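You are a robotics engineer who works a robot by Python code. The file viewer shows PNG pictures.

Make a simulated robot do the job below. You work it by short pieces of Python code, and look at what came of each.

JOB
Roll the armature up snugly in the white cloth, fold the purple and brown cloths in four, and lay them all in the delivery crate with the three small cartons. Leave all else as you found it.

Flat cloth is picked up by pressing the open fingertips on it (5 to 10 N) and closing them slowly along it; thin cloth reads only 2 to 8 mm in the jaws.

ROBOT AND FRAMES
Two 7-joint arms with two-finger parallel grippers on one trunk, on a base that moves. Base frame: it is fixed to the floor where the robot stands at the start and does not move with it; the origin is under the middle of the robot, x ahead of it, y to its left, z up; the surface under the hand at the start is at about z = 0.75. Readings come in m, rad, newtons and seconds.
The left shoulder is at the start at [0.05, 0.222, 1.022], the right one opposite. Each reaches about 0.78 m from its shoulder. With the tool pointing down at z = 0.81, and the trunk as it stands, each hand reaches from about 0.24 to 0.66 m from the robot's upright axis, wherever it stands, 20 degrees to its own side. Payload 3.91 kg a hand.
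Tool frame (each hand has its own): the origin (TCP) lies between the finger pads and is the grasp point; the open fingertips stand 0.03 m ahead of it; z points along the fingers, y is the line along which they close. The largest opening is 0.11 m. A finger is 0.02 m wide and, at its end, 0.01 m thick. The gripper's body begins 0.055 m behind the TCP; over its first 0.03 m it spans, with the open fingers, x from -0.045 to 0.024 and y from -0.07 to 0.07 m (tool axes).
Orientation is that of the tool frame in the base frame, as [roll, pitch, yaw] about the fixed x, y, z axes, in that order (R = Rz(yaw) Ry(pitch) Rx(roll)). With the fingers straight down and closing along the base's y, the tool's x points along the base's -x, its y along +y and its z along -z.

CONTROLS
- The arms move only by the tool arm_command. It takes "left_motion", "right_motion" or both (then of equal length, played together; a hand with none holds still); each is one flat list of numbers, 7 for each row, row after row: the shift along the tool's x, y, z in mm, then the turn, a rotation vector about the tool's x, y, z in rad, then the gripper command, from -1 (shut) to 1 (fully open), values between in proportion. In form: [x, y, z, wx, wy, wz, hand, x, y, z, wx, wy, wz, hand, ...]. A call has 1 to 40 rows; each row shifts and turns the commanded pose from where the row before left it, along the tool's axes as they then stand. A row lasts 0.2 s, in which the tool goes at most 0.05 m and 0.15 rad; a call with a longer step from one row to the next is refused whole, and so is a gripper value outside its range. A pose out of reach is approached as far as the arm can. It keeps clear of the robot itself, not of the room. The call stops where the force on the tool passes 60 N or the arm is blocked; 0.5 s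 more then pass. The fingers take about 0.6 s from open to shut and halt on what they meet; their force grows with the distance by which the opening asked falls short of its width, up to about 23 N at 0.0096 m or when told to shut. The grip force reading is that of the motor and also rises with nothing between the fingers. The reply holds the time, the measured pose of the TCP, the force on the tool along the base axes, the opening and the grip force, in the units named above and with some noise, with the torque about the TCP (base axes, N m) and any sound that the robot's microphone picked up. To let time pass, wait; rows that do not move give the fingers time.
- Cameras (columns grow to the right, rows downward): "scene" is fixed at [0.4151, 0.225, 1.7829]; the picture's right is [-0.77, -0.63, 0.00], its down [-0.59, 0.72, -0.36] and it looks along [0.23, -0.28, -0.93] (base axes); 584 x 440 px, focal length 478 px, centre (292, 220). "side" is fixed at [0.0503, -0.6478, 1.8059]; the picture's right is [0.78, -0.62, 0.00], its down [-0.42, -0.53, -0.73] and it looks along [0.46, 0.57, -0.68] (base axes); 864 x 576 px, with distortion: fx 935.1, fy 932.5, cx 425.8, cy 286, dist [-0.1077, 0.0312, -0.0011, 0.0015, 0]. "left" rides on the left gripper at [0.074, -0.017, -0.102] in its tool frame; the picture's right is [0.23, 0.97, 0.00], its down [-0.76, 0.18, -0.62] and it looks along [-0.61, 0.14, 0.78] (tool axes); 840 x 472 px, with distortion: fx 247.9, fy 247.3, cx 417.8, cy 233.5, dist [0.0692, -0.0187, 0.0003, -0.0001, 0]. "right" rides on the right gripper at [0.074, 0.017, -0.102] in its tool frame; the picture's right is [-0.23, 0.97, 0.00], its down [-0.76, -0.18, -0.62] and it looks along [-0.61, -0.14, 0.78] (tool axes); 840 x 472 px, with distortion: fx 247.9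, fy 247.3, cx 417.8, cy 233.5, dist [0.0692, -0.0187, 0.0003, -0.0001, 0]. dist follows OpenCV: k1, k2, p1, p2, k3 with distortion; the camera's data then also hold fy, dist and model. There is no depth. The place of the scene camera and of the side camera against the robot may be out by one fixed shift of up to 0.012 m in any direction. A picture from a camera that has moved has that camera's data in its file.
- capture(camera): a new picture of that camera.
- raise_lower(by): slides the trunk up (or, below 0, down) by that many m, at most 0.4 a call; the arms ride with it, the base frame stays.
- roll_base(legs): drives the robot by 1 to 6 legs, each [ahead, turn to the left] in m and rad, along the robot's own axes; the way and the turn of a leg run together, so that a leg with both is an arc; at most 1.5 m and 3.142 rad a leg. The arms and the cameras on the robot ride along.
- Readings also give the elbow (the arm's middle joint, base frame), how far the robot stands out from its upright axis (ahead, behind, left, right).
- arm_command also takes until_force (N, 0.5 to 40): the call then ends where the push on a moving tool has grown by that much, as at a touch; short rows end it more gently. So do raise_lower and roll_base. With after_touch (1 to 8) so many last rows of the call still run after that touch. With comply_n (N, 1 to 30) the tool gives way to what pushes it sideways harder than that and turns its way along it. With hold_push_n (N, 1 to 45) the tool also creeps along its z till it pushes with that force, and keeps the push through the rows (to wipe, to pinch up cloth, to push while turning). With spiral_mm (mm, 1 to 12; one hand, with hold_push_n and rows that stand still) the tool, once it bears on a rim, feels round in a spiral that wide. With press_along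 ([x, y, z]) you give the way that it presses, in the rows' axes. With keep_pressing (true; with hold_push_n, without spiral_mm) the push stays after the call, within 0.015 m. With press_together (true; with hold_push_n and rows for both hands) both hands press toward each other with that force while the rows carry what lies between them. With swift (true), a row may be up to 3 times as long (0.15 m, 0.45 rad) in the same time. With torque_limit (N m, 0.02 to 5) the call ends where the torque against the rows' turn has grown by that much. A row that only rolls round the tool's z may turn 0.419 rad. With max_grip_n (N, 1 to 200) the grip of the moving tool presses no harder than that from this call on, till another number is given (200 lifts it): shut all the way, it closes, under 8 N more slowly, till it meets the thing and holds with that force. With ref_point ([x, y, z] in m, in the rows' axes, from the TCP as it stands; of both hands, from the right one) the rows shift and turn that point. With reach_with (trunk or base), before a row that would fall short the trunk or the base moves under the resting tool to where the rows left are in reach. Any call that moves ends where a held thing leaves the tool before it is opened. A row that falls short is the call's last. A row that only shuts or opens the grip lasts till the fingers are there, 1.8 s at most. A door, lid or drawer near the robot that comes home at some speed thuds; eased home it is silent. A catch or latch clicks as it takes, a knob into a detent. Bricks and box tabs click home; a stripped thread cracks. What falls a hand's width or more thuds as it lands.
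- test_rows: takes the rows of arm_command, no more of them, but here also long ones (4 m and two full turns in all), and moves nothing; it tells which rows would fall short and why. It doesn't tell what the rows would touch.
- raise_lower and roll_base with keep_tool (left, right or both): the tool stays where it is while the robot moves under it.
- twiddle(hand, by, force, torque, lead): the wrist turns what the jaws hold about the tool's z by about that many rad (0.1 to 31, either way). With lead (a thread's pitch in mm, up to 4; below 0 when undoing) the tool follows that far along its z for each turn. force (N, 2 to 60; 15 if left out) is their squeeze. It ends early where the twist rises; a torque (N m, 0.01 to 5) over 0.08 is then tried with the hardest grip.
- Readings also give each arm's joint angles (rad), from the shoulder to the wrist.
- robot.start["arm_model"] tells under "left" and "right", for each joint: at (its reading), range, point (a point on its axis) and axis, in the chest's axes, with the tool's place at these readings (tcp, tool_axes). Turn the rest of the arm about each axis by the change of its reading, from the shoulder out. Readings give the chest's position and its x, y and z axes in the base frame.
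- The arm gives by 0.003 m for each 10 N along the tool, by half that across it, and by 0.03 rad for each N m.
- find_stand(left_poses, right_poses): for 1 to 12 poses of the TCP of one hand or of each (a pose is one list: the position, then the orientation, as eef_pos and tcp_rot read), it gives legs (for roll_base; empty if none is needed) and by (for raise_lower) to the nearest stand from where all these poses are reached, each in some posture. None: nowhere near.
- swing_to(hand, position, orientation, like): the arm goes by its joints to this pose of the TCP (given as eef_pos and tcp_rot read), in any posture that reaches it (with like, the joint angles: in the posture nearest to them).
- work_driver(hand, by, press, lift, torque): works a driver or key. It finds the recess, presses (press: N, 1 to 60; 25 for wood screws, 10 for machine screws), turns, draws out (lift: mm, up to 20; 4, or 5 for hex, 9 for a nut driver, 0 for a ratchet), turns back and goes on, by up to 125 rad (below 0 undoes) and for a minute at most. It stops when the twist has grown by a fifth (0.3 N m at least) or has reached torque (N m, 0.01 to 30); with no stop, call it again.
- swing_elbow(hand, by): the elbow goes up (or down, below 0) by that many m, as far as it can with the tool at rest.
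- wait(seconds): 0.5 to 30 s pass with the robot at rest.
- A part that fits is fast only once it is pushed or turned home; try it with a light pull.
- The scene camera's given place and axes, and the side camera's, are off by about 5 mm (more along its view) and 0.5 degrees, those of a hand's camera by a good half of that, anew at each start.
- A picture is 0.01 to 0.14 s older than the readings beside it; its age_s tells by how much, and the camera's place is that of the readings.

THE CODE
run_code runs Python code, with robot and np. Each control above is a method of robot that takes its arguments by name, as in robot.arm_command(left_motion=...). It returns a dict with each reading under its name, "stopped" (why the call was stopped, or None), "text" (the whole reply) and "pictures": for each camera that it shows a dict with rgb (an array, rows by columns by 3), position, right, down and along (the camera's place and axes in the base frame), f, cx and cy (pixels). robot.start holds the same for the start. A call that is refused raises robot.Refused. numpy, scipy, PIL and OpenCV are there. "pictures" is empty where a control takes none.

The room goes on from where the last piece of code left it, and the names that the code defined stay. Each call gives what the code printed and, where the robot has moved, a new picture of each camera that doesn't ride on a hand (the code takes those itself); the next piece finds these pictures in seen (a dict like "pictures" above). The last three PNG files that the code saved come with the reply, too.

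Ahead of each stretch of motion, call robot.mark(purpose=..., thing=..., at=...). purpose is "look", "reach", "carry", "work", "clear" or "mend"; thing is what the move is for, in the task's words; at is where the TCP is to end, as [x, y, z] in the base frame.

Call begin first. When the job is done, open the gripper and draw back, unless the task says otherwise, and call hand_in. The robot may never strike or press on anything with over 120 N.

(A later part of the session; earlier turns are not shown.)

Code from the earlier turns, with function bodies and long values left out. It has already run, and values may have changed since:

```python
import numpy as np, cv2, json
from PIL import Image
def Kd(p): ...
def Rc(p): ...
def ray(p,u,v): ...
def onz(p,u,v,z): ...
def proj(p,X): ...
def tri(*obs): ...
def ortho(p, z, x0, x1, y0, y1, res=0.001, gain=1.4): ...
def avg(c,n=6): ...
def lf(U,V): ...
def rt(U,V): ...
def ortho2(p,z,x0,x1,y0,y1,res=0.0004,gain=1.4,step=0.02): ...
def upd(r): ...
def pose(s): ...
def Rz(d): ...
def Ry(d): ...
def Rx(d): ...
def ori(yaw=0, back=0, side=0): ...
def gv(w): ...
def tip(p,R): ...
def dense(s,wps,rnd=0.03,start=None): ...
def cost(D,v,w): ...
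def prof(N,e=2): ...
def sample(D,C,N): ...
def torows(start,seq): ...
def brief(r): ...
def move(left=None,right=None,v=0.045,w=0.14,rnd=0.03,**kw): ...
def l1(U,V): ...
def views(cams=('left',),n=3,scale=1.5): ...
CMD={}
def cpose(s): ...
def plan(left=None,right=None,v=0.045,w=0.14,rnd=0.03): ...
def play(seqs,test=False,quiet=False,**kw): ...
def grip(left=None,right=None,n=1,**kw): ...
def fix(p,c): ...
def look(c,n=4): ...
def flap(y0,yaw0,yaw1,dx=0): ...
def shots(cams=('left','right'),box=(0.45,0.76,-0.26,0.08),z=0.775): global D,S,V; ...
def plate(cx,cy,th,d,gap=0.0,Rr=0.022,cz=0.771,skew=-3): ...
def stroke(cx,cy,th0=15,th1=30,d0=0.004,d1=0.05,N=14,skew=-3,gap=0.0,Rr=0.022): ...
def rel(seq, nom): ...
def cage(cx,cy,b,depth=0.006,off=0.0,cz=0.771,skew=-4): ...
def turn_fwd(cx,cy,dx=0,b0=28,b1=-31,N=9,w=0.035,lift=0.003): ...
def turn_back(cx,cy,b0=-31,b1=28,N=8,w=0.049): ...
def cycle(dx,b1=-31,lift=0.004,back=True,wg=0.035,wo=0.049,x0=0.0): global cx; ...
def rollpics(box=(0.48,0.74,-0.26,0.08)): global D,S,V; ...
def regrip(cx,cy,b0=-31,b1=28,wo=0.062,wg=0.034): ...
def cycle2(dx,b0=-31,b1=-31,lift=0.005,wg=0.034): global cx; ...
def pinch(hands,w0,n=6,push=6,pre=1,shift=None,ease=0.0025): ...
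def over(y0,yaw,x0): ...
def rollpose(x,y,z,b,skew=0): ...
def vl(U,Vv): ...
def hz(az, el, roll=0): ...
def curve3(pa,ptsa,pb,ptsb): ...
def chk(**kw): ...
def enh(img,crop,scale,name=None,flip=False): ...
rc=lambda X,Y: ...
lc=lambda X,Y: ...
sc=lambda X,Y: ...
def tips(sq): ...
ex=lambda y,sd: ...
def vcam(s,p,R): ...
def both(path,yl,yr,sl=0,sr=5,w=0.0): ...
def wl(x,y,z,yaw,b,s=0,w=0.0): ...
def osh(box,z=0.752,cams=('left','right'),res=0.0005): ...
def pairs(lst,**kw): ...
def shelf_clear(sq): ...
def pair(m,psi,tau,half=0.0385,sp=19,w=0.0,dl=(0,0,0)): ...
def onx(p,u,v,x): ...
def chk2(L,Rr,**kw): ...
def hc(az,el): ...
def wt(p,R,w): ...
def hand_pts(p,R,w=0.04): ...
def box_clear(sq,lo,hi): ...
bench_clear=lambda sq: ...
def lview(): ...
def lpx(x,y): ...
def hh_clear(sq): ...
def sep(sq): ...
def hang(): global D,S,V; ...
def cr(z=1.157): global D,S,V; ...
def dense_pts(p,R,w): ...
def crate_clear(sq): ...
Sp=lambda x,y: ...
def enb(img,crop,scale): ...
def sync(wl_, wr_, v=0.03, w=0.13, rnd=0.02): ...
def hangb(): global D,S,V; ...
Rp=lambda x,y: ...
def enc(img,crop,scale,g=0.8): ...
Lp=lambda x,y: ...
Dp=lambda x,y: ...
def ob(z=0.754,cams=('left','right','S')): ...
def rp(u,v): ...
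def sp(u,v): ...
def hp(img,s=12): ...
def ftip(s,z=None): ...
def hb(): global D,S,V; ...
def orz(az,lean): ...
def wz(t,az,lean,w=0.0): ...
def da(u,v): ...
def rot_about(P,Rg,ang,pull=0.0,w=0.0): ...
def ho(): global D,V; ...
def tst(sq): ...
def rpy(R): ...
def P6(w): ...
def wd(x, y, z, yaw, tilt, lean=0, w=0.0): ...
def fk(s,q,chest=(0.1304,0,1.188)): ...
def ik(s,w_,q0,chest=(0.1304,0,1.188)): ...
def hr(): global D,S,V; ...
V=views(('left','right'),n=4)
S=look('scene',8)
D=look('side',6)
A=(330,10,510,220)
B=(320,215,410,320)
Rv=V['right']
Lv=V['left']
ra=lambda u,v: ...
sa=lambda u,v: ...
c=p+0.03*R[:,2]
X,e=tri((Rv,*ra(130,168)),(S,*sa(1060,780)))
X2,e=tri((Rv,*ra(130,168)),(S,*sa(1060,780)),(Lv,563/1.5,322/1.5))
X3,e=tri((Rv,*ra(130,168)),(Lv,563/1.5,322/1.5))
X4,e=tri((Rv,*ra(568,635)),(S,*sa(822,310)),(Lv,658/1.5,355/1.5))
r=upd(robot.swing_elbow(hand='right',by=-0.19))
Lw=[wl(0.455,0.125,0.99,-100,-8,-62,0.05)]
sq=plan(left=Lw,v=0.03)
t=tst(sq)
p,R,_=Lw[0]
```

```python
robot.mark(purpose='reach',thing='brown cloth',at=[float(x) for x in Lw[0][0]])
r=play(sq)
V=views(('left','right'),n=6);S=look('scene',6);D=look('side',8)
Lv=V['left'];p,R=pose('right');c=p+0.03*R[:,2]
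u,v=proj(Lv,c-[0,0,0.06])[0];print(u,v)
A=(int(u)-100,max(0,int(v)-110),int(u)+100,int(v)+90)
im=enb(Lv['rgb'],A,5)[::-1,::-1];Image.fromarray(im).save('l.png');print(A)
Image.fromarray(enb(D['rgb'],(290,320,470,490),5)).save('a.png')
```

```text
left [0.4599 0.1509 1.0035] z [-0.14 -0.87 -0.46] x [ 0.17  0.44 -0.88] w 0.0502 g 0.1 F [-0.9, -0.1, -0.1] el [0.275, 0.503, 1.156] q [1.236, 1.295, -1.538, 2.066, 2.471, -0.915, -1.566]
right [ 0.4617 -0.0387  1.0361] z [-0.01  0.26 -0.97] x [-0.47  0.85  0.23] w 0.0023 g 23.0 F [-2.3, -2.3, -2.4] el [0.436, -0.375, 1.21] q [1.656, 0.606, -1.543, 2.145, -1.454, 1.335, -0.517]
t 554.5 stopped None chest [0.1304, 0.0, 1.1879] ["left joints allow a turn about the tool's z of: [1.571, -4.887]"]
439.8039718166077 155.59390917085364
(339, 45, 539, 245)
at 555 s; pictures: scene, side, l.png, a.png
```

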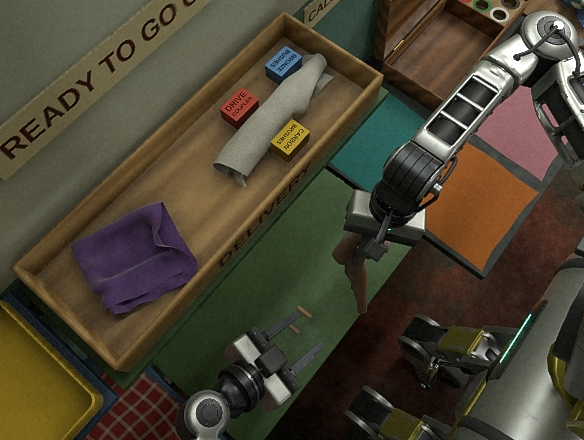

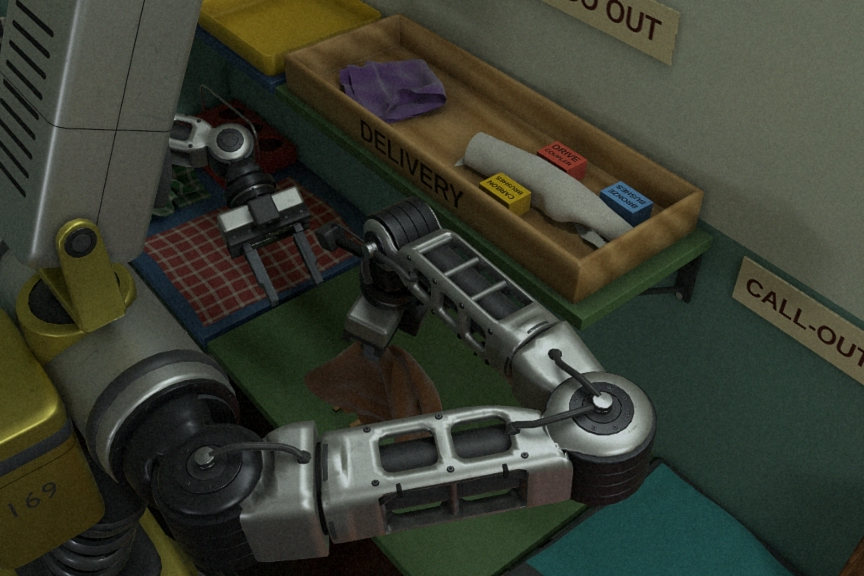

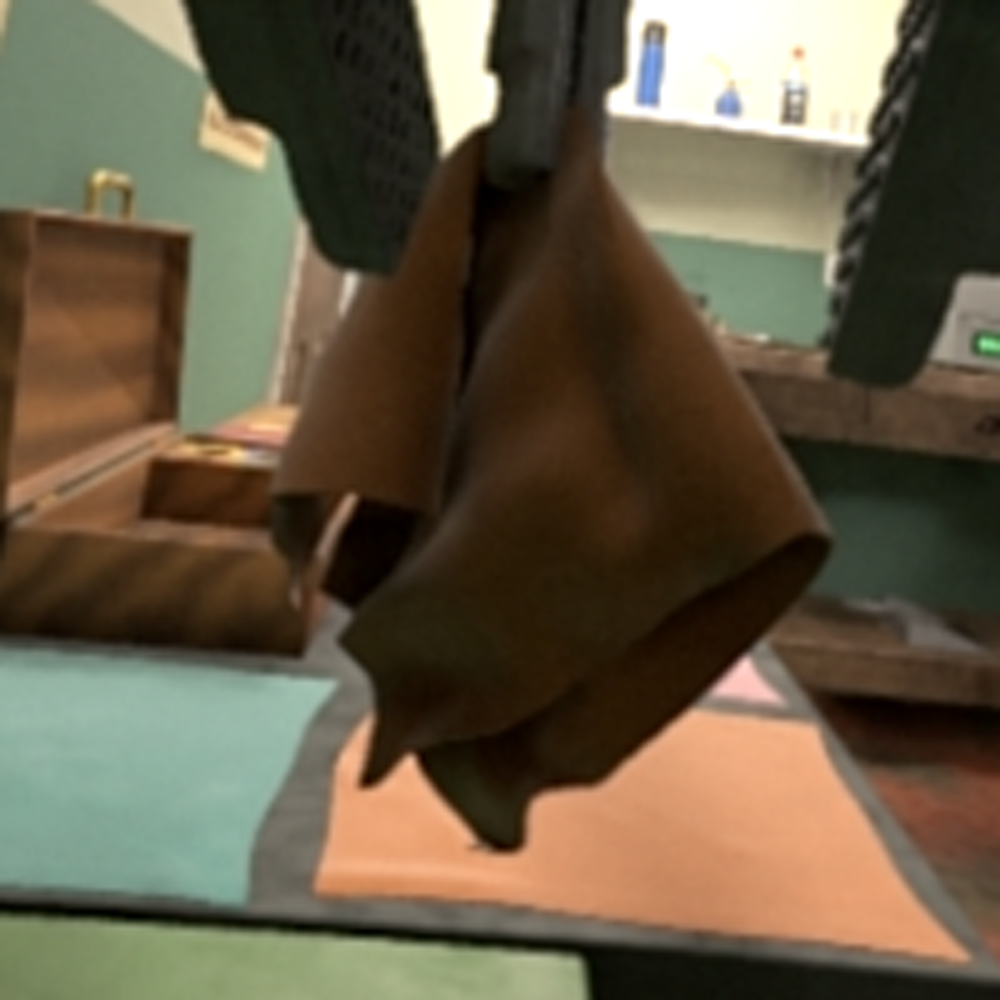

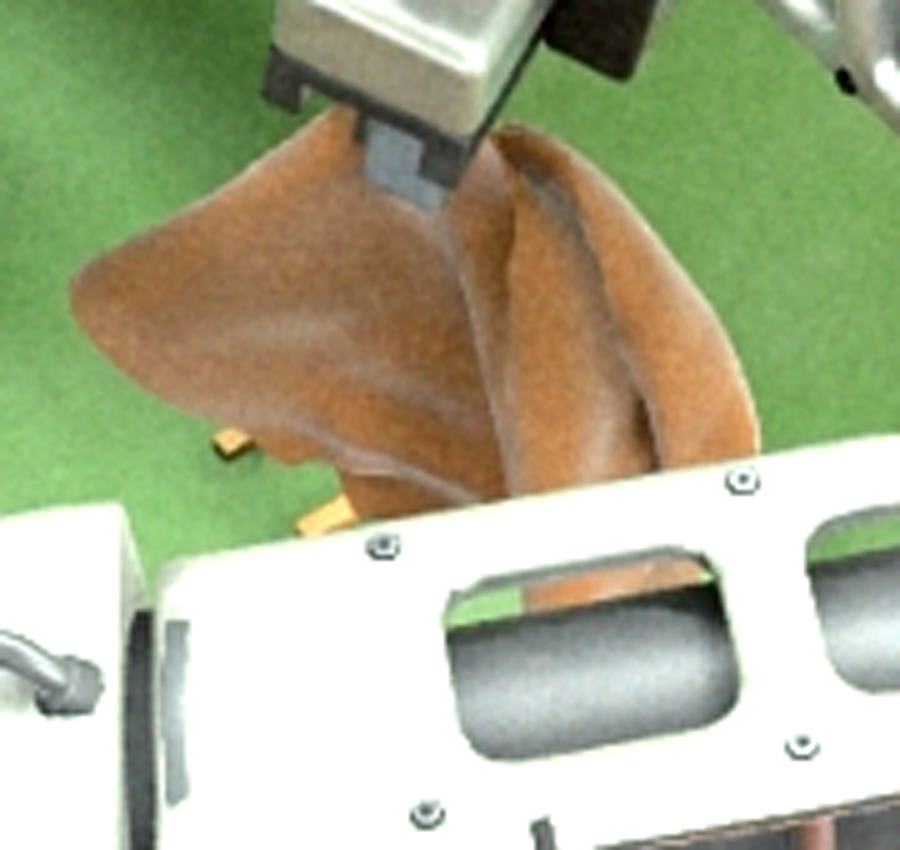

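```python
la=lambda u,v:(A[0]+(1000-u)/5-.5,A[1]+(1000-v)/5-.5)
print('R',tri((Lv,*la(830,540)),(D,290+72/5,320+295/5),(V['right'],*( (330+130/4),(10+168/4)))))
Lold=Lv
for n,uv in[('K+',(365,785)),('K-',(510,850)),('pleat',(340,640)),('flute',(275,495))]:
    o,d=ray(Lv,*la(*uv));print(n,[np.round(o+d*(y-o[1])/d[1],3) for y in(0.02,-0.01,-0.04,-0.07)])
def wf(t,fdir,ydir,w=0.0):
    z=np.array(fdir,float);z/=np.linalg.norm(z);y=np.array(ydir,float);y-=z*(y@z);y/=np.linalg.norm(y)
    R=np.c_[np.cross(y,z),y,z];return (tip(tuple(t),R),R,w)
fd=np.array([0.40,-0.70,0.59]);yd=[0.87,0.5,0]
K=np.array([0.44,-0.01,1.0])
ql=[1.236,1.295,-1.538,2.066,2.471,-0.915,-1.566]
for w_ in[wf(K-0.09*np.array([0.45,-0.8,0.3]),[0.45,-0.85,0.2],yd),wf(K,fd,yd),wl(0.45,0.10,1.10,-80,10,-50),wl(0.45,0.10,1.15,-90,25,-20)]:
    ql,e1,e2=ik('left',w_,ql);print(ql.round(2),round(e1,4),round(e2,3),fk('left',ql)[2][3].round(2),w_[1][:,0].round(2))
```

```text
R (array([0.4032, 0.0391, 0.9428]), [0.0044, 0.0036, 0.0049])
K+ [array([0.478, 0.02 , 0.892]), array([ 0.479, -0.01 ,  0.881]), array([ 0.48, -0.04,  0.87]), array([ 0.481, -0.07 ,  0.859])]
K- [array([0.45 , 0.02 , 0.883]), array([ 0.448, -0.01 ,  0.872]), array([ 0.446, -0.04 ,  0.86 ]), array([ 0.443, -0.07 ,  0.848])]
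pleat [array([0.487, 0.02 , 0.916]), array([ 0.489, -0.01 ,  0.908]), array([ 0.491, -0.04 ,  0.9  ]), array([ 0.493, -0.07 ,  0.892])]
flute [array([0.503, 0.02 , 0.94 ]), array([ 0.507, -0.01 ,  0.935]), array([ 0.511, -0.04 ,  0.93 ]), array([ 0.515, -0.07 ,  0.925])]
[-0.55  0.81 -0.38  2.26  2.8  -0.53 -2.41] 0.0 0.0 [0.09 0.43 1.  ] [ 0.1  -0.18 -0.98]
[-0.27  0.34 -0.57  1.92  2.79 -0.8  -2.54] 0.0 0.0 [0.12 0.31 0.91] [ 0.29 -0.51 -0.81]
[ 0.75  1.12 -0.41  2.43  1.82 -1.2  -0.17] 0.0 0.0 [0.29 0.49 1.1 ] [-0.17  0.61 -0.77]
[ 1.5   0.72 -0.75  2.45  1.65 -1.84  0.17] 0.0 0.0 [0.41 0.41 1.19] [-0.    0.94 -0.34]
at 555 s; pictures: none, as the robot has not moved
```

```python
def fdir(az,el): a,e=np.radians([az,el]);return np.array([np.sin(a)*np.cos(e),-np.cos(a)*np.cos(e),np.sin(e)])
def wu(t,az,el,w=0.0,roll=0):
    a=np.radians(az);p,R,_=wf(t,fdir(az,el),[np.cos(a),np.sin(a),0],w);R=R@Rz(roll);return (tip(tuple(t),R),R,w)
for az in(0,15,30):
  for Kz in(1.0,1.08):
    for q0_ in([1.0,1.2,-1.5,2.1,1.6,0.6,-0.5],[1.236,1.295,-1.538,2.066,2.471,-0.915,-1.566]):
        w_=wu([0.46,0.0,Kz],az,32)
        q,e1,e2=ik('left',w_,q0_);print(az,Kz,q.round(2),round(e1,4),round(e2,3),fk('left',q)[2][3].round(2))
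```

```text
0 1.0 [ 1.07  0.69 -2.01  1.71  0.73  1.22  0.22] 0.0 0.0 [0.39 0.4  1.06]
0 1.0 [ 0.17  0.55 -0.76  1.71  2.83 -1.05 -2.1 ] 0.0 0.0 [0.24 0.37 0.93]
0 1.08 [ 1.2   0.82 -1.94  1.96  0.79  1.05  0.26] 0.0 0.0 [0.38 0.43 1.1 ]
0 1.08 [ 0.22  0.61 -0.7   1.96  2.83 -0.85 -1.95] 0.0 0.0 [0.25 0.38 0.95]
15 1.0 [ 0.91  0.76 -1.9   1.85  0.87  1.1  -0.09] 0.0 0.0 [0.36 0.41 1.04]
15 1.0 [-0.03  0.52 -0.65  1.85  2.83 -0.86 -2.29] 0.0 0.0 [0.19 0.36 0.92]
15 1.08 [ 1.01  0.88 -1.81  2.1   0.97  0.92 -0.1 ] 0.0 0.0 [0.35 0.44 1.07]
15 1.08 [ 0.03  0.59 -0.63  2.1   2.83 -0.62 -2.15] 0.0 0.0 [0.2  0.38 0.93]
30 1.0 [ 0.72  0.77 -1.78  1.95  1.03  1.05 -0.44] 0.0 0.0 [0.33 0.42 1.01]
30 1.0 [-0.22  0.42 -0.57  1.95  2.83 -0.71 -2.51] 0.0 0.0 [0.14 0.33 0.91]
30 1.08 [ 0.79  0.87 -1.68  2.21  1.2   0.88 -0.55] 0.0 0.0 [0.33 0.44 1.04]
30 1.08 [-0.19  0.45 -0.54  2.21  2.71 -0.46 -2.3 ] 0.0 0.0 [0.15 0.34 0.92]
at 555 s; pictures: none, as the robot has not moved
```

```python
K=np.array([0.462,-0.012,1.028])
Lw=[wu([0.445,0.10,0.975],8,-5,0.06),wu(K-0.075*fdir(12,28),12,26,0.07)]
Rr=[wl(0.458,-0.03,1.085,-73,9,16),wl(0.455,-0.028,1.16,-85,16,18)]
sq=sync(Lw,Rr,v=0.025,w=0.11);print(len(sq['left']),hh_clear(sq),shelf_clear(sq),bench_clear(sq),tst(sq))
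sq2=sync(Lw+[wu(K+0.015*fdir(12,32),12,32,0.07)],Rr+[Rr[-1]],v=0.025,w=0.11);print(hh_clear(sq2),tst(sq2))
```

```text
12 0.172 {'left': np.float64(0.049), 'right': np.float64(0.031)} {'left': 0.088, 'right': 0.323} 12 rows: every row is in reach
0.172 16 rows: every row is in reach
at 555 s; pictures: scene, side
```

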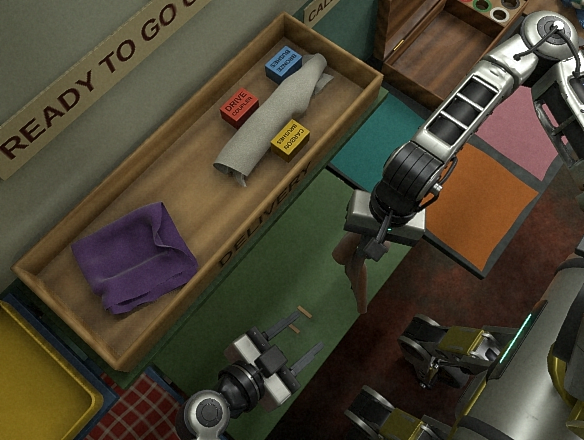

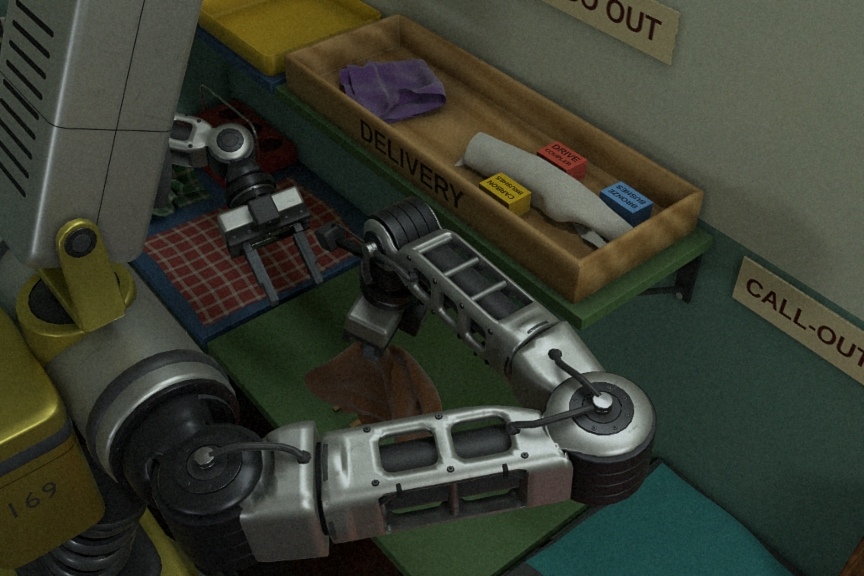

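```python
robot.mark(purpose='mend',thing='brown cloth',at=[float(x) for x in Lw[-1][0]])
r=play(sq)
def lu(box=(300,60,560,320)):
    global V,S,D,Lv,A
    V=views(('left','right'),n=6);S=look('scene',4);D=look('side',8);Lv=V['left'];A=box
    im=enb(Lv['rgb'],A,4)[::-1,::-1];Image.fromarray(im).save('l.png')
    p,R=pose('right');u,v=proj(D,p+0.03*R[:,2]-[0,0,0.07])[0]
    global B;B=(int(u)-100,int(v)-100,int(u)+100,int(v)+100)
    Image.fromarray(enb(D['rgb'],B,4.5)).save('a.png');print(A,B)
lu()
```

```text
left [0.4431 0.0787 0.9791] z [ 0.19 -0.88  0.44] x [ 0.09 -0.43 -0.9 ] w 0.0711 g 0.1 F [-1.1, 3.1, -2.4] el [0.164, 0.393, 0.944] q [-0.141, 0.641, -0.473, 1.911, 2.731, -0.942, -2.096]
right [ 0.4462 -0.037   1.1874] z [ 0.28  0.3  -0.91] x [-0.08  0.96  0.28] w 0.0023 g 23.1 F [1.7, -0.8, -3.7] el [0.412, -0.374, 1.299] q [1.998, 0.6, -1.307, 2.194, -1.302, 1.48, 0.072]
t 557.6 stopped None chest [0.1304, 0.0, 1.1881] ["left joints allow a turn about the tool's z of: [1.396, -5.061]", "right joints allow a turn about the tool's z of: [3.491, -3.142]"]
(300, 60, 560, 320) (264, 201, 464, 401)
at 558 s; pictures: scene, side, l.png, a.png
```

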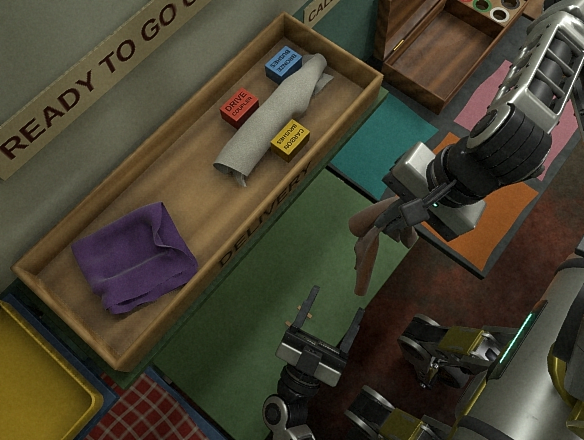

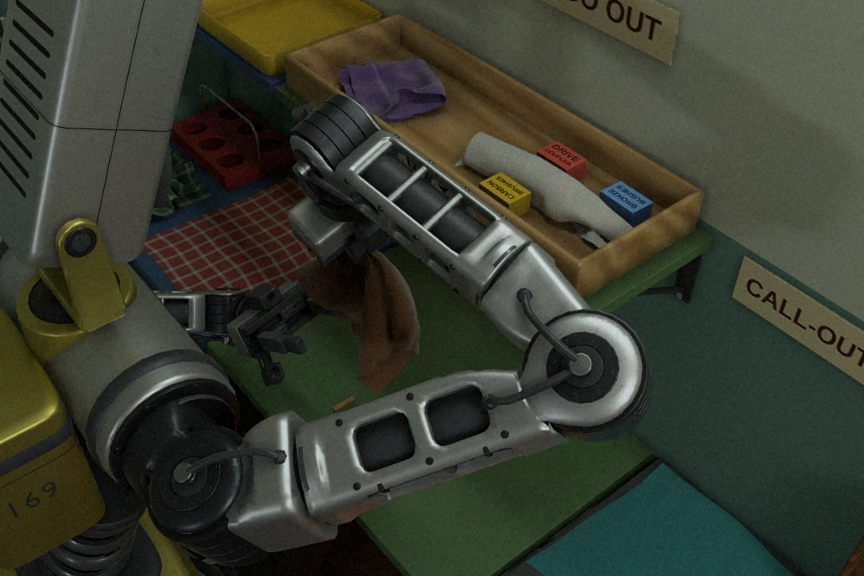

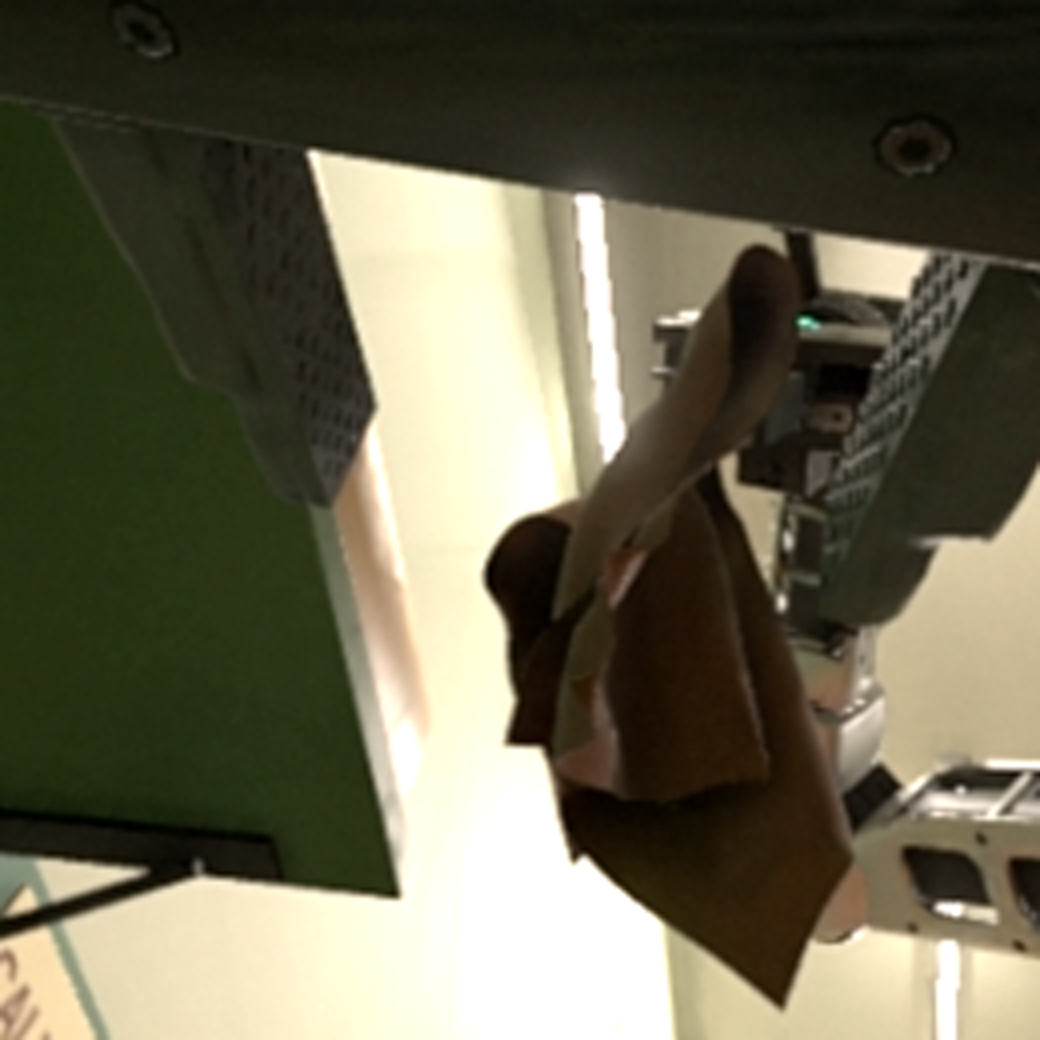

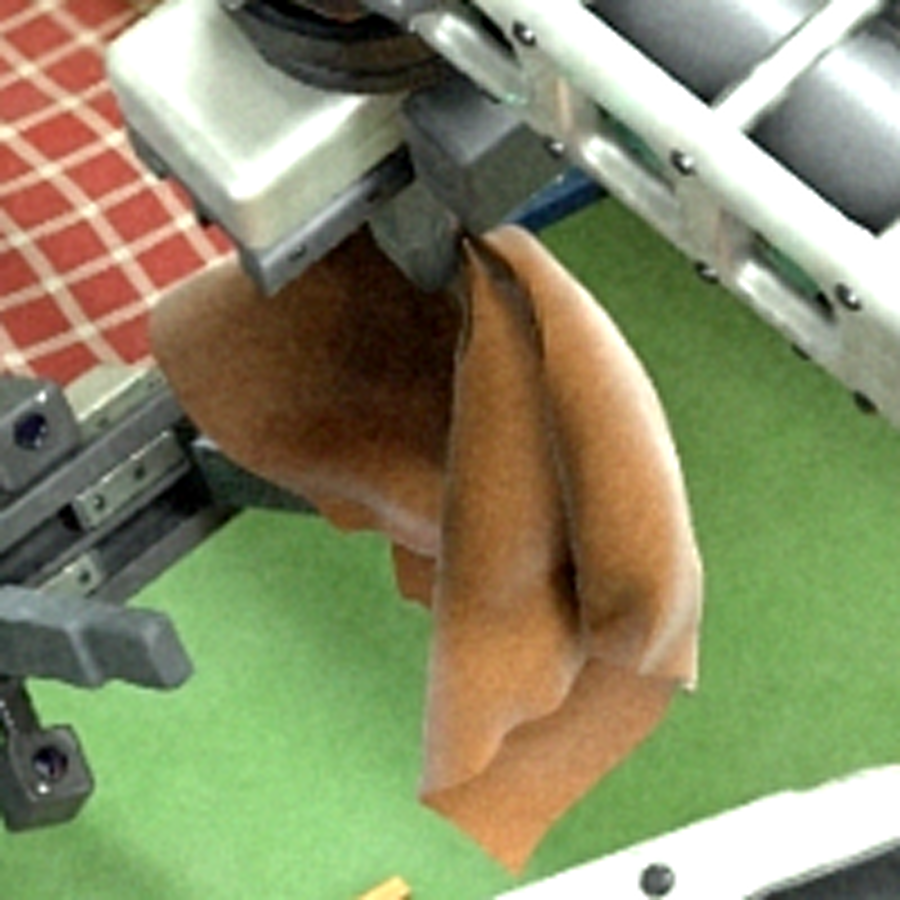

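```python
la=lambda u,v:(A[0]+(1040-u)/4-.5,A[1]+(1040-v)/4-.5)
da=lambda u,v:(B[0]+u/4.5-.5,B[1]+v/4.5-.5)
p,R=pose('right');c=p+0.03*R[:,2];print(c)
Lp={'R':(765,250),'a':(510,742),'b':(558,772),'c':(765,780),'d':(575,860),'e':(783,1005),'f':(850,860),'g':(610,605),'h':(640,550),'i':(830,940),'j':(487,575)}
Dp={'R':(152,330),'k1':(400,595),'k2':(335,525),'m':(425,795),'n':(515,870),'o':(690,685),'p':(585,655)}
for a,x in Lp.items():
    o=[]
    for b,y in Dp.items():
        X,e=tri((Lv,*la(*x)),(D,*da(*y)))
        if e[0]<0.006 and np.linalg.norm(X-c)<0.2:o.append((b,X.round(3).tolist(),e[0],round(float(np.linalg.norm(X-c)),3)))
    print(a,o)
g=Lv['rgb'][A[1]:A[3],A[0]:A[2]].astype(float)[10:200,50:160]
g=np.clip((g/ np.percentile(g[...,0][(g[...,0]>g[...,1]*1.2)],97))**0.6*235,0,255).astype(np.uint8)
Image.fromarray(cv2.resize(g,None,fx=6.5,fy=6.5,interpolation=cv2.INTER_CUBIC)[::-1,::-1]).save('o.png')
```

```text
[ 0.45459646 -0.02814391  1.15999436]
R [('R', [0.422, 0.058, 1.089], 0.0003, 0.117)]
a []
b [('p', [0.471, -0.056, 1.036], 0.0038, 0.128)]
c [('o', [0.429, -0.155, 1.133], 0.0021, 0.132), ('p', [0.429, -0.117, 1.105], 0.0029, 0.108)]
d [('o', [0.475, -0.096, 1.05], 0.0003, 0.131), ('p', [0.468, -0.062, 1.03], 0.0055, 0.136)]
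e [('n', [0.421, -0.095, 1.02], 0.0002, 0.159)]
f [('m', [0.405, -0.082, 1.047], 0.0004, 0.135)]
g [('k1', [0.452, 0.001, 1.024], 0.0048, 0.139)]
h [('k2', [0.446, 0.015, 1.036], 0.0017, 0.132)]
i [('m', [0.414, -0.066, 1.019], 0.0046, 0.151), ('n', [0.409, -0.114, 1.048], 0.002, 0.148)]
j []
at 558 s; pictures: o.png
```

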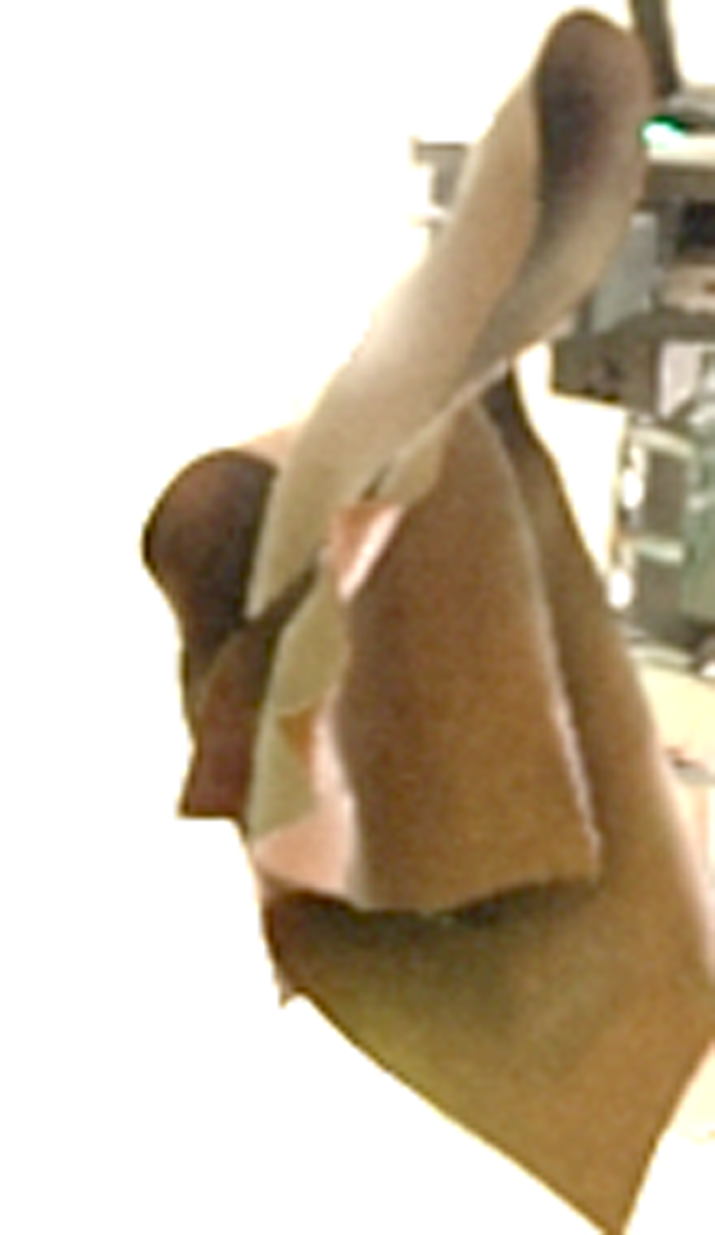

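```python
A0=(339,45);la0=lambda u,v:(A0[0]+(1000-u)/5-.5,A0[1]+(1000-v)/5-.5)
c_old=np.array([0.4615,-0.0309,1.007]);Q=Rz(-23)
g=Lv['rgb'][A[1]:A[3],A[0]:A[2]].astype(float)
g=np.clip((g/ np.percentile(g[...,0][(g[...,0]>g[...,1]*1.2)],95))**0.6*225,0,255).astype(np.uint8)
im=cv2.resize(g,None,fx=4,fy=4,interpolation=cv2.INTER_CUBIC)[::-1,::-1].copy()
for n,uv,col in[('K+',(365,785),(255,0,0)),('K-',(510,850),(0,0,255)),('pleat',(340,640),(0,160,0)),('R',(830,540),(0,0,0)),('fl',(275,495),(255,0,255)),('w',(600,780),(0,200,200))]:
    o,d=ray(Lold,*la0(*uv))
    for y in(0.04,0.02,0.0,-0.02,-0.04,-0.06):
        X=c+Q@(o+d*(y-o[1])/d[1]-c_old);u,v=proj(Lv,X)[0]
        q=(int(1040-(u+.5-A[0])*4),int(1040-(v+.5-A[1])*4));cv2.circle(im,q,4,col,-1);cv2.putText(im,'%d'%round(y*100),(q[0]+5,q[1]),0,.4,col,1)
Image.fromarray(im[180:1040,380:920]).save('o.png')
```

```text
at 558 s; pictures: o.png
```

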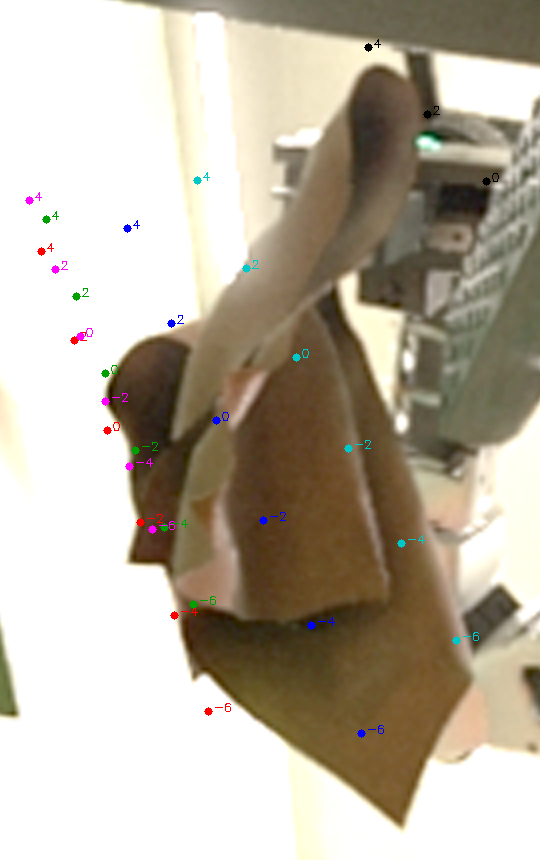

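```python
for az,el in[(-8,42),(0,45),(-15,35),(-25,35)]:
    w_=wu(np.array([0.464,-0.018,1.024])-0.045*fdir(az,el),az,el,0.06)
    w2=wu(np.array([0.464,-0.018,1.024])+0.02*fdir(az,el),az,el,0.06)
    sq=plan(left=[w_,w2],v=0.025,w=0.11);print(az,el,shelf_clear(sq),bench_clear(sq),tst(sq),np.round(w_[0]+w_[1]@np.array([0.074,-0.017,-0.102]),3))
```

```text
-8 42 {'left': np.float64(0.108)} {'left': 0.046} 9 rows: every row is in reach [0.459 0.066 0.851]
0 45 {'left': np.float64(0.115)} {'left': 0.039} 8 rows: every row is in reach [0.447 0.055 0.847]
-15 35 {'left': np.float64(0.097)} {'left': 0.069} 9 rows: every row is in reach [0.474 0.085 0.862]
-25 35 {'left': np.float64(0.095)} {'left': 0.068} 10 rows: every row is in reach [0.492 0.082 0.862]
at 558 s; pictures: scene, side
```

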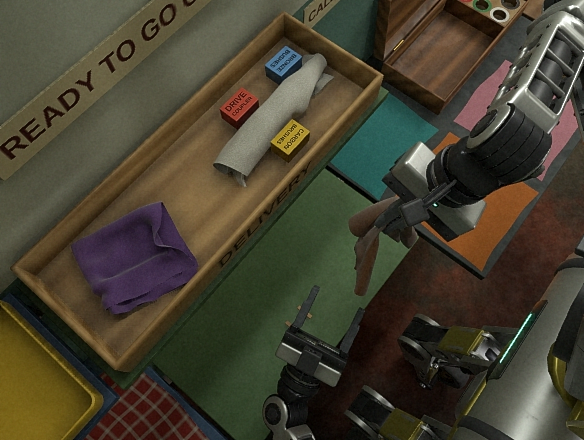

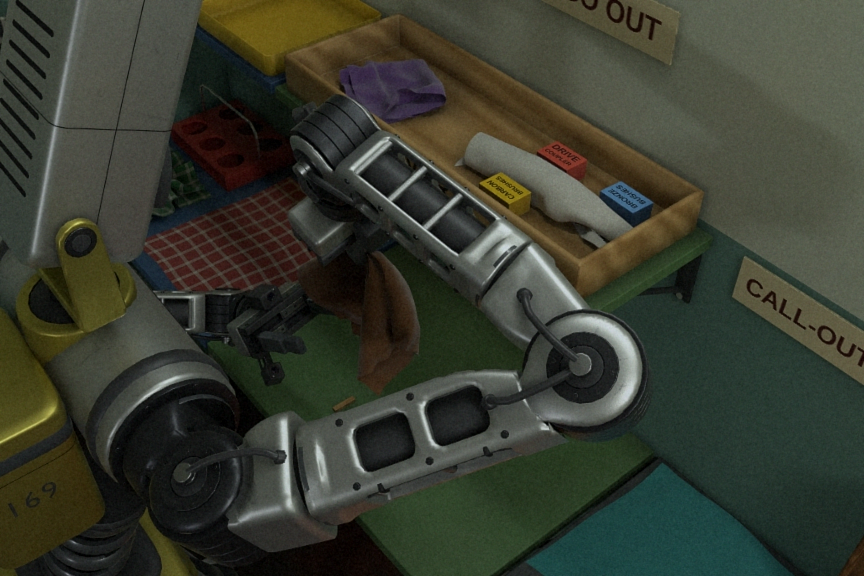

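```python
L1=Lv;A1=A
w_=wu(np.array([0.464,-0.018,1.024])-0.045*fdir(-20,38),-20,38,0.06)
robot.mark(purpose='reach',thing='brown cloth',at=[float(x) for x in w_[0]])
r=move(left=[w_],v=0.025,w=0.11)
lu((310,60,550,300))
def gam(P,box,sc,flip=True):
    g=P['rgb'][box[1]:box[3],box[0]:box[2]].astype(float)
    m=(g[...,0]>g[...,1]*1.2)
    g=np.clip((g/np.percentile(g[...,0][m],95))**0.65*225,0,255).astype(np.uint8)
    im=cv2.resize(g,None,fx=sc,fy=sc,interpolation=cv2.INTER_CUBIC)
    return im[::-1,::-1].copy() if flip else im
A=(330,60,530,280);Image.fromarray(gam(Lv,A,5)).save('l.png')
```

```text
left [0.4849 0.037  0.9779] z [-0.27 -0.74  0.61] x [-0.21 -0.58 -0.79] w 0.0592 g 0.1 F [-3.5, 1.2, -2.4] el [0.271, 0.282, 0.91] q [0.255, 0.232, -0.48, 1.333, 2.553, -1.599, -1.679]
right [ 0.4463 -0.037   1.1873] z [ 0.28  0.3  -0.91] x [-0.08  0.96  0.28] w 0.0023 g 23.0 F [0.9, -1.3, -4.4] el [0.412, -0.374, 1.299] q [1.998, 0.6, -1.307, 2.194, -1.302, 1.48, 0.072]
t 559.9 stopped None chest [0.1304, 0.0, 1.1879] ["left joints allow a turn about the tool's z of: [1.396, -4.887]"]
(310, 60, 550, 300) (264, 201, 464, 401)
at 560 s; pictures: scene, side, a.png, l.png
```

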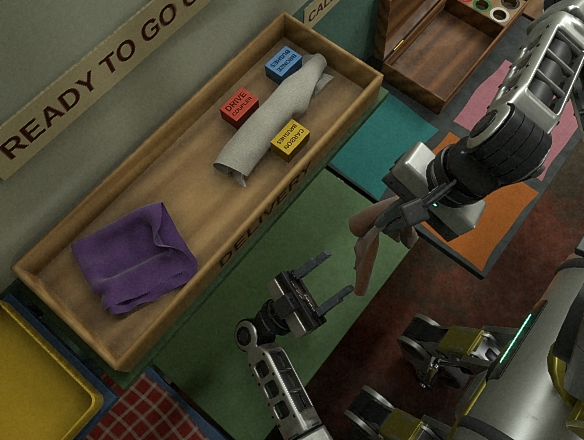

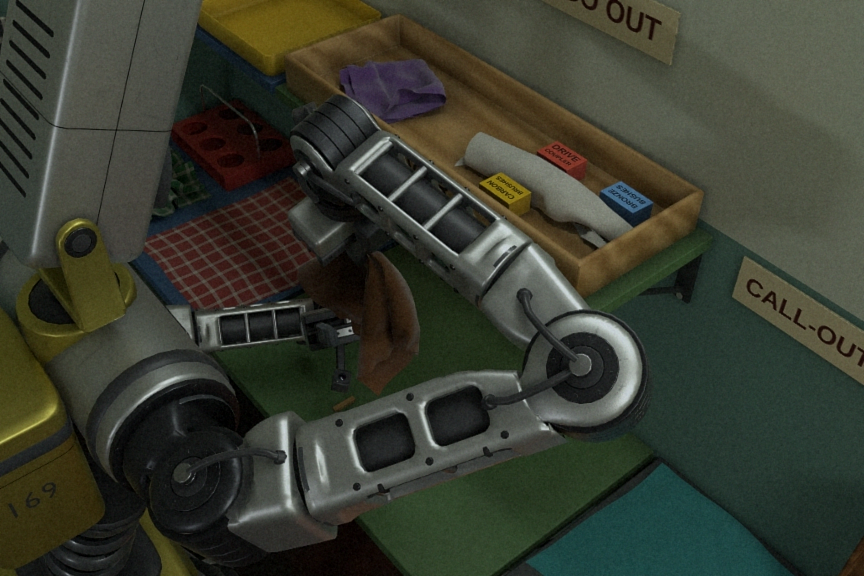

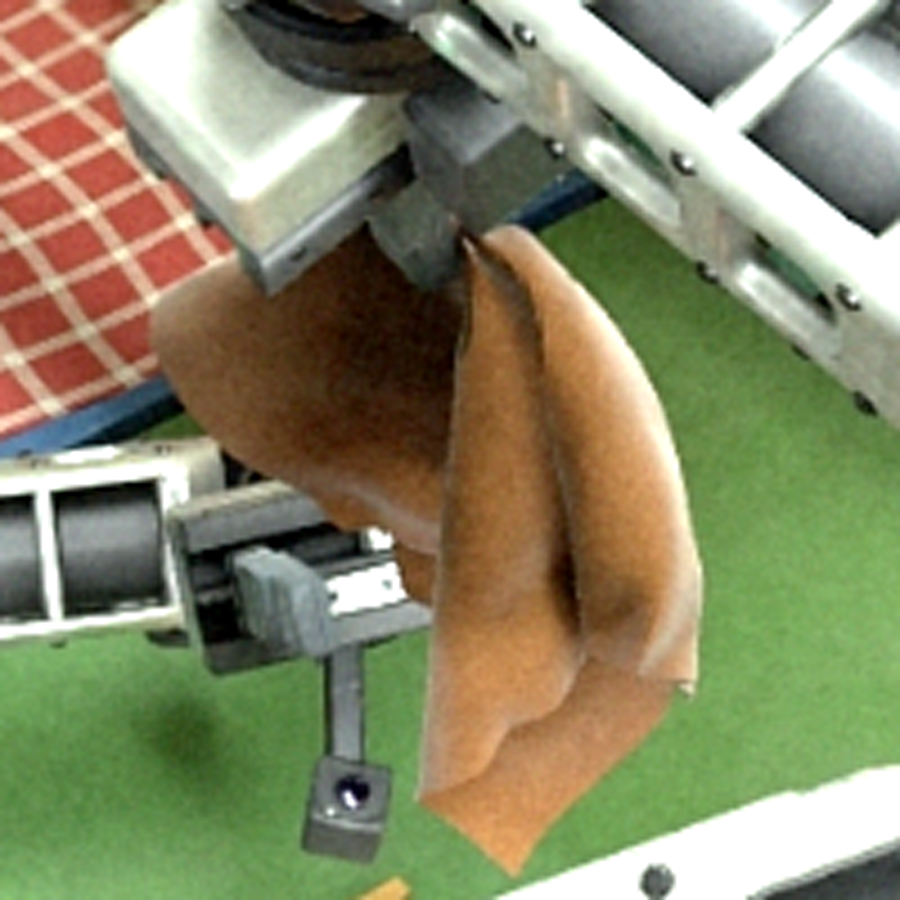

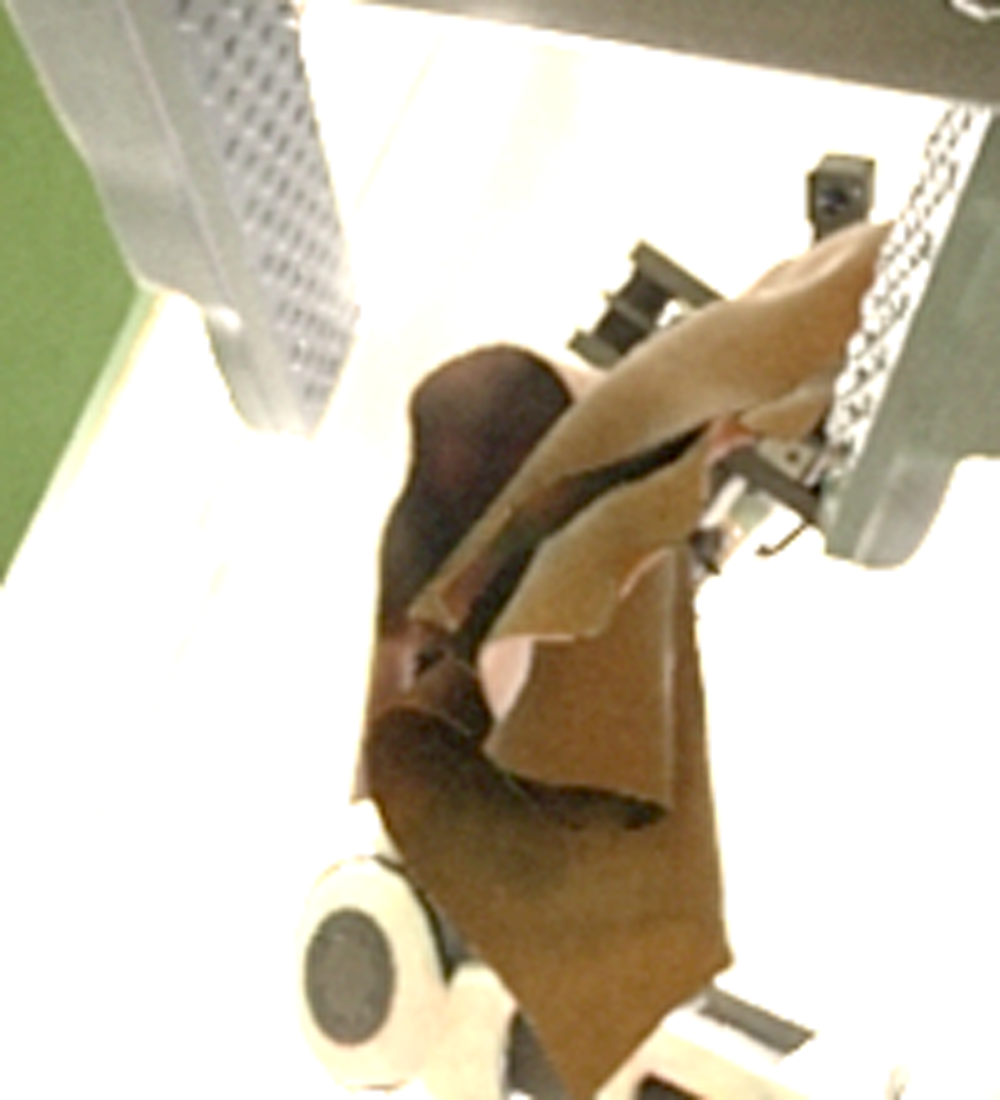

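```python
l1=lambda u,v:(A1[0]+(1040-u)/4-.5,A1[1]+(1040-v)/4-.5)
l2=lambda u,v:(330+(1000-u)/5-.5,60+(1100-v)/5-.5)
P1={'a':(510,742),'a2':(545,745),'tip':(558,618),'sp':(578,683),'sp2':(598,680),'b':(558,772),'c':(765,780),'h1':(612,555),'h2':(645,552),'g':(612,607),'d':(575,860),'e':(783,1005),'f':(850,860),'q':(615,790),'r':(575,625),'s':(522,670)}
P2={'A':(412,612),'A2':(455,628),'B':(510,510),'C':(595,635),'D':(488,642),'E':(485,750),'F':(670,810),'G':(712,425),'G2':(755,435),'H':(690,545),'I':(625,595),'J':(352,800),'e':(580,1105),'f':(732,962),'K':(580,475),'L':(530,640),'M':(415,680),'N':(370,725),'O':(540,548)}
for a,x in P1.items():
    o=[]
    for b,y in P2.items():
        X,e=tri((L1,*l1(*x)),(Lv,*l2(*y)))
        if e[0]<0.0012 and np.linalg.norm(X-c)<0.19:o.append((b,X.round(3).tolist(),e[0],round(float(np.linalg.norm(X-c)),3)))
    print(a,o)
a=gam(L1,(380,80,460,200),9);b=gam(Lv,(375,100,475,220),9)
Image.fromarray(np.hstack([a,b])).save('o.png')
```

```text
a [('A', [0.481, -0.043, 1.035], 0.0008, 0.128), ('H', [0.458, 0.018, 0.978], 0.0005, 0.188)]
a2 [('A2', [0.473, -0.042, 1.036], 0.0, 0.126), ('I', [0.459, 0.0, 0.995], 0.0003, 0.167)]
tip [('G2', [0.455, 0.025, 1.0], 0.0007, 0.169), ('K', [0.468, -0.011, 1.042], 0.0001, 0.12)]
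sp [('H', [0.454, 0.006, 1.004], 0.0002, 0.16)]
sp2 [('A', [0.481, -0.099, 1.118], 0.0005, 0.087), ('H', [0.452, 0.003, 1.01], 0.0011, 0.153)]
b [('C', [0.459, -0.009, 0.999], 0.0008, 0.162), ('M', [0.474, -0.062, 1.046], 0.0003, 0.121)]
c [('F', [0.424, -0.06, 1.048], 0.0004, 0.12)]
h1 [('G', [0.454, 0.008, 1.041], 0.0006, 0.124), ('G2', [0.451, 0.015, 1.029], 0.0007, 0.138)]
h2 [('K', [0.462, -0.048, 1.12], 0.0006, 0.045)]
g []
d [('J', [0.473, -0.089, 1.045], 0.0003, 0.132)]
e [('e', [0.421, -0.089, 1.016], 0.0003, 0.16)]
f [('f', [0.406, -0.071, 1.038], 0.0001, 0.138)]
q []
r [('B', [0.474, -0.04, 1.075], 0.0001, 0.088)]
s [('B', [0.475, -0.018, 1.033], 0.0003, 0.129)]
at 560 s; pictures: o.png
```

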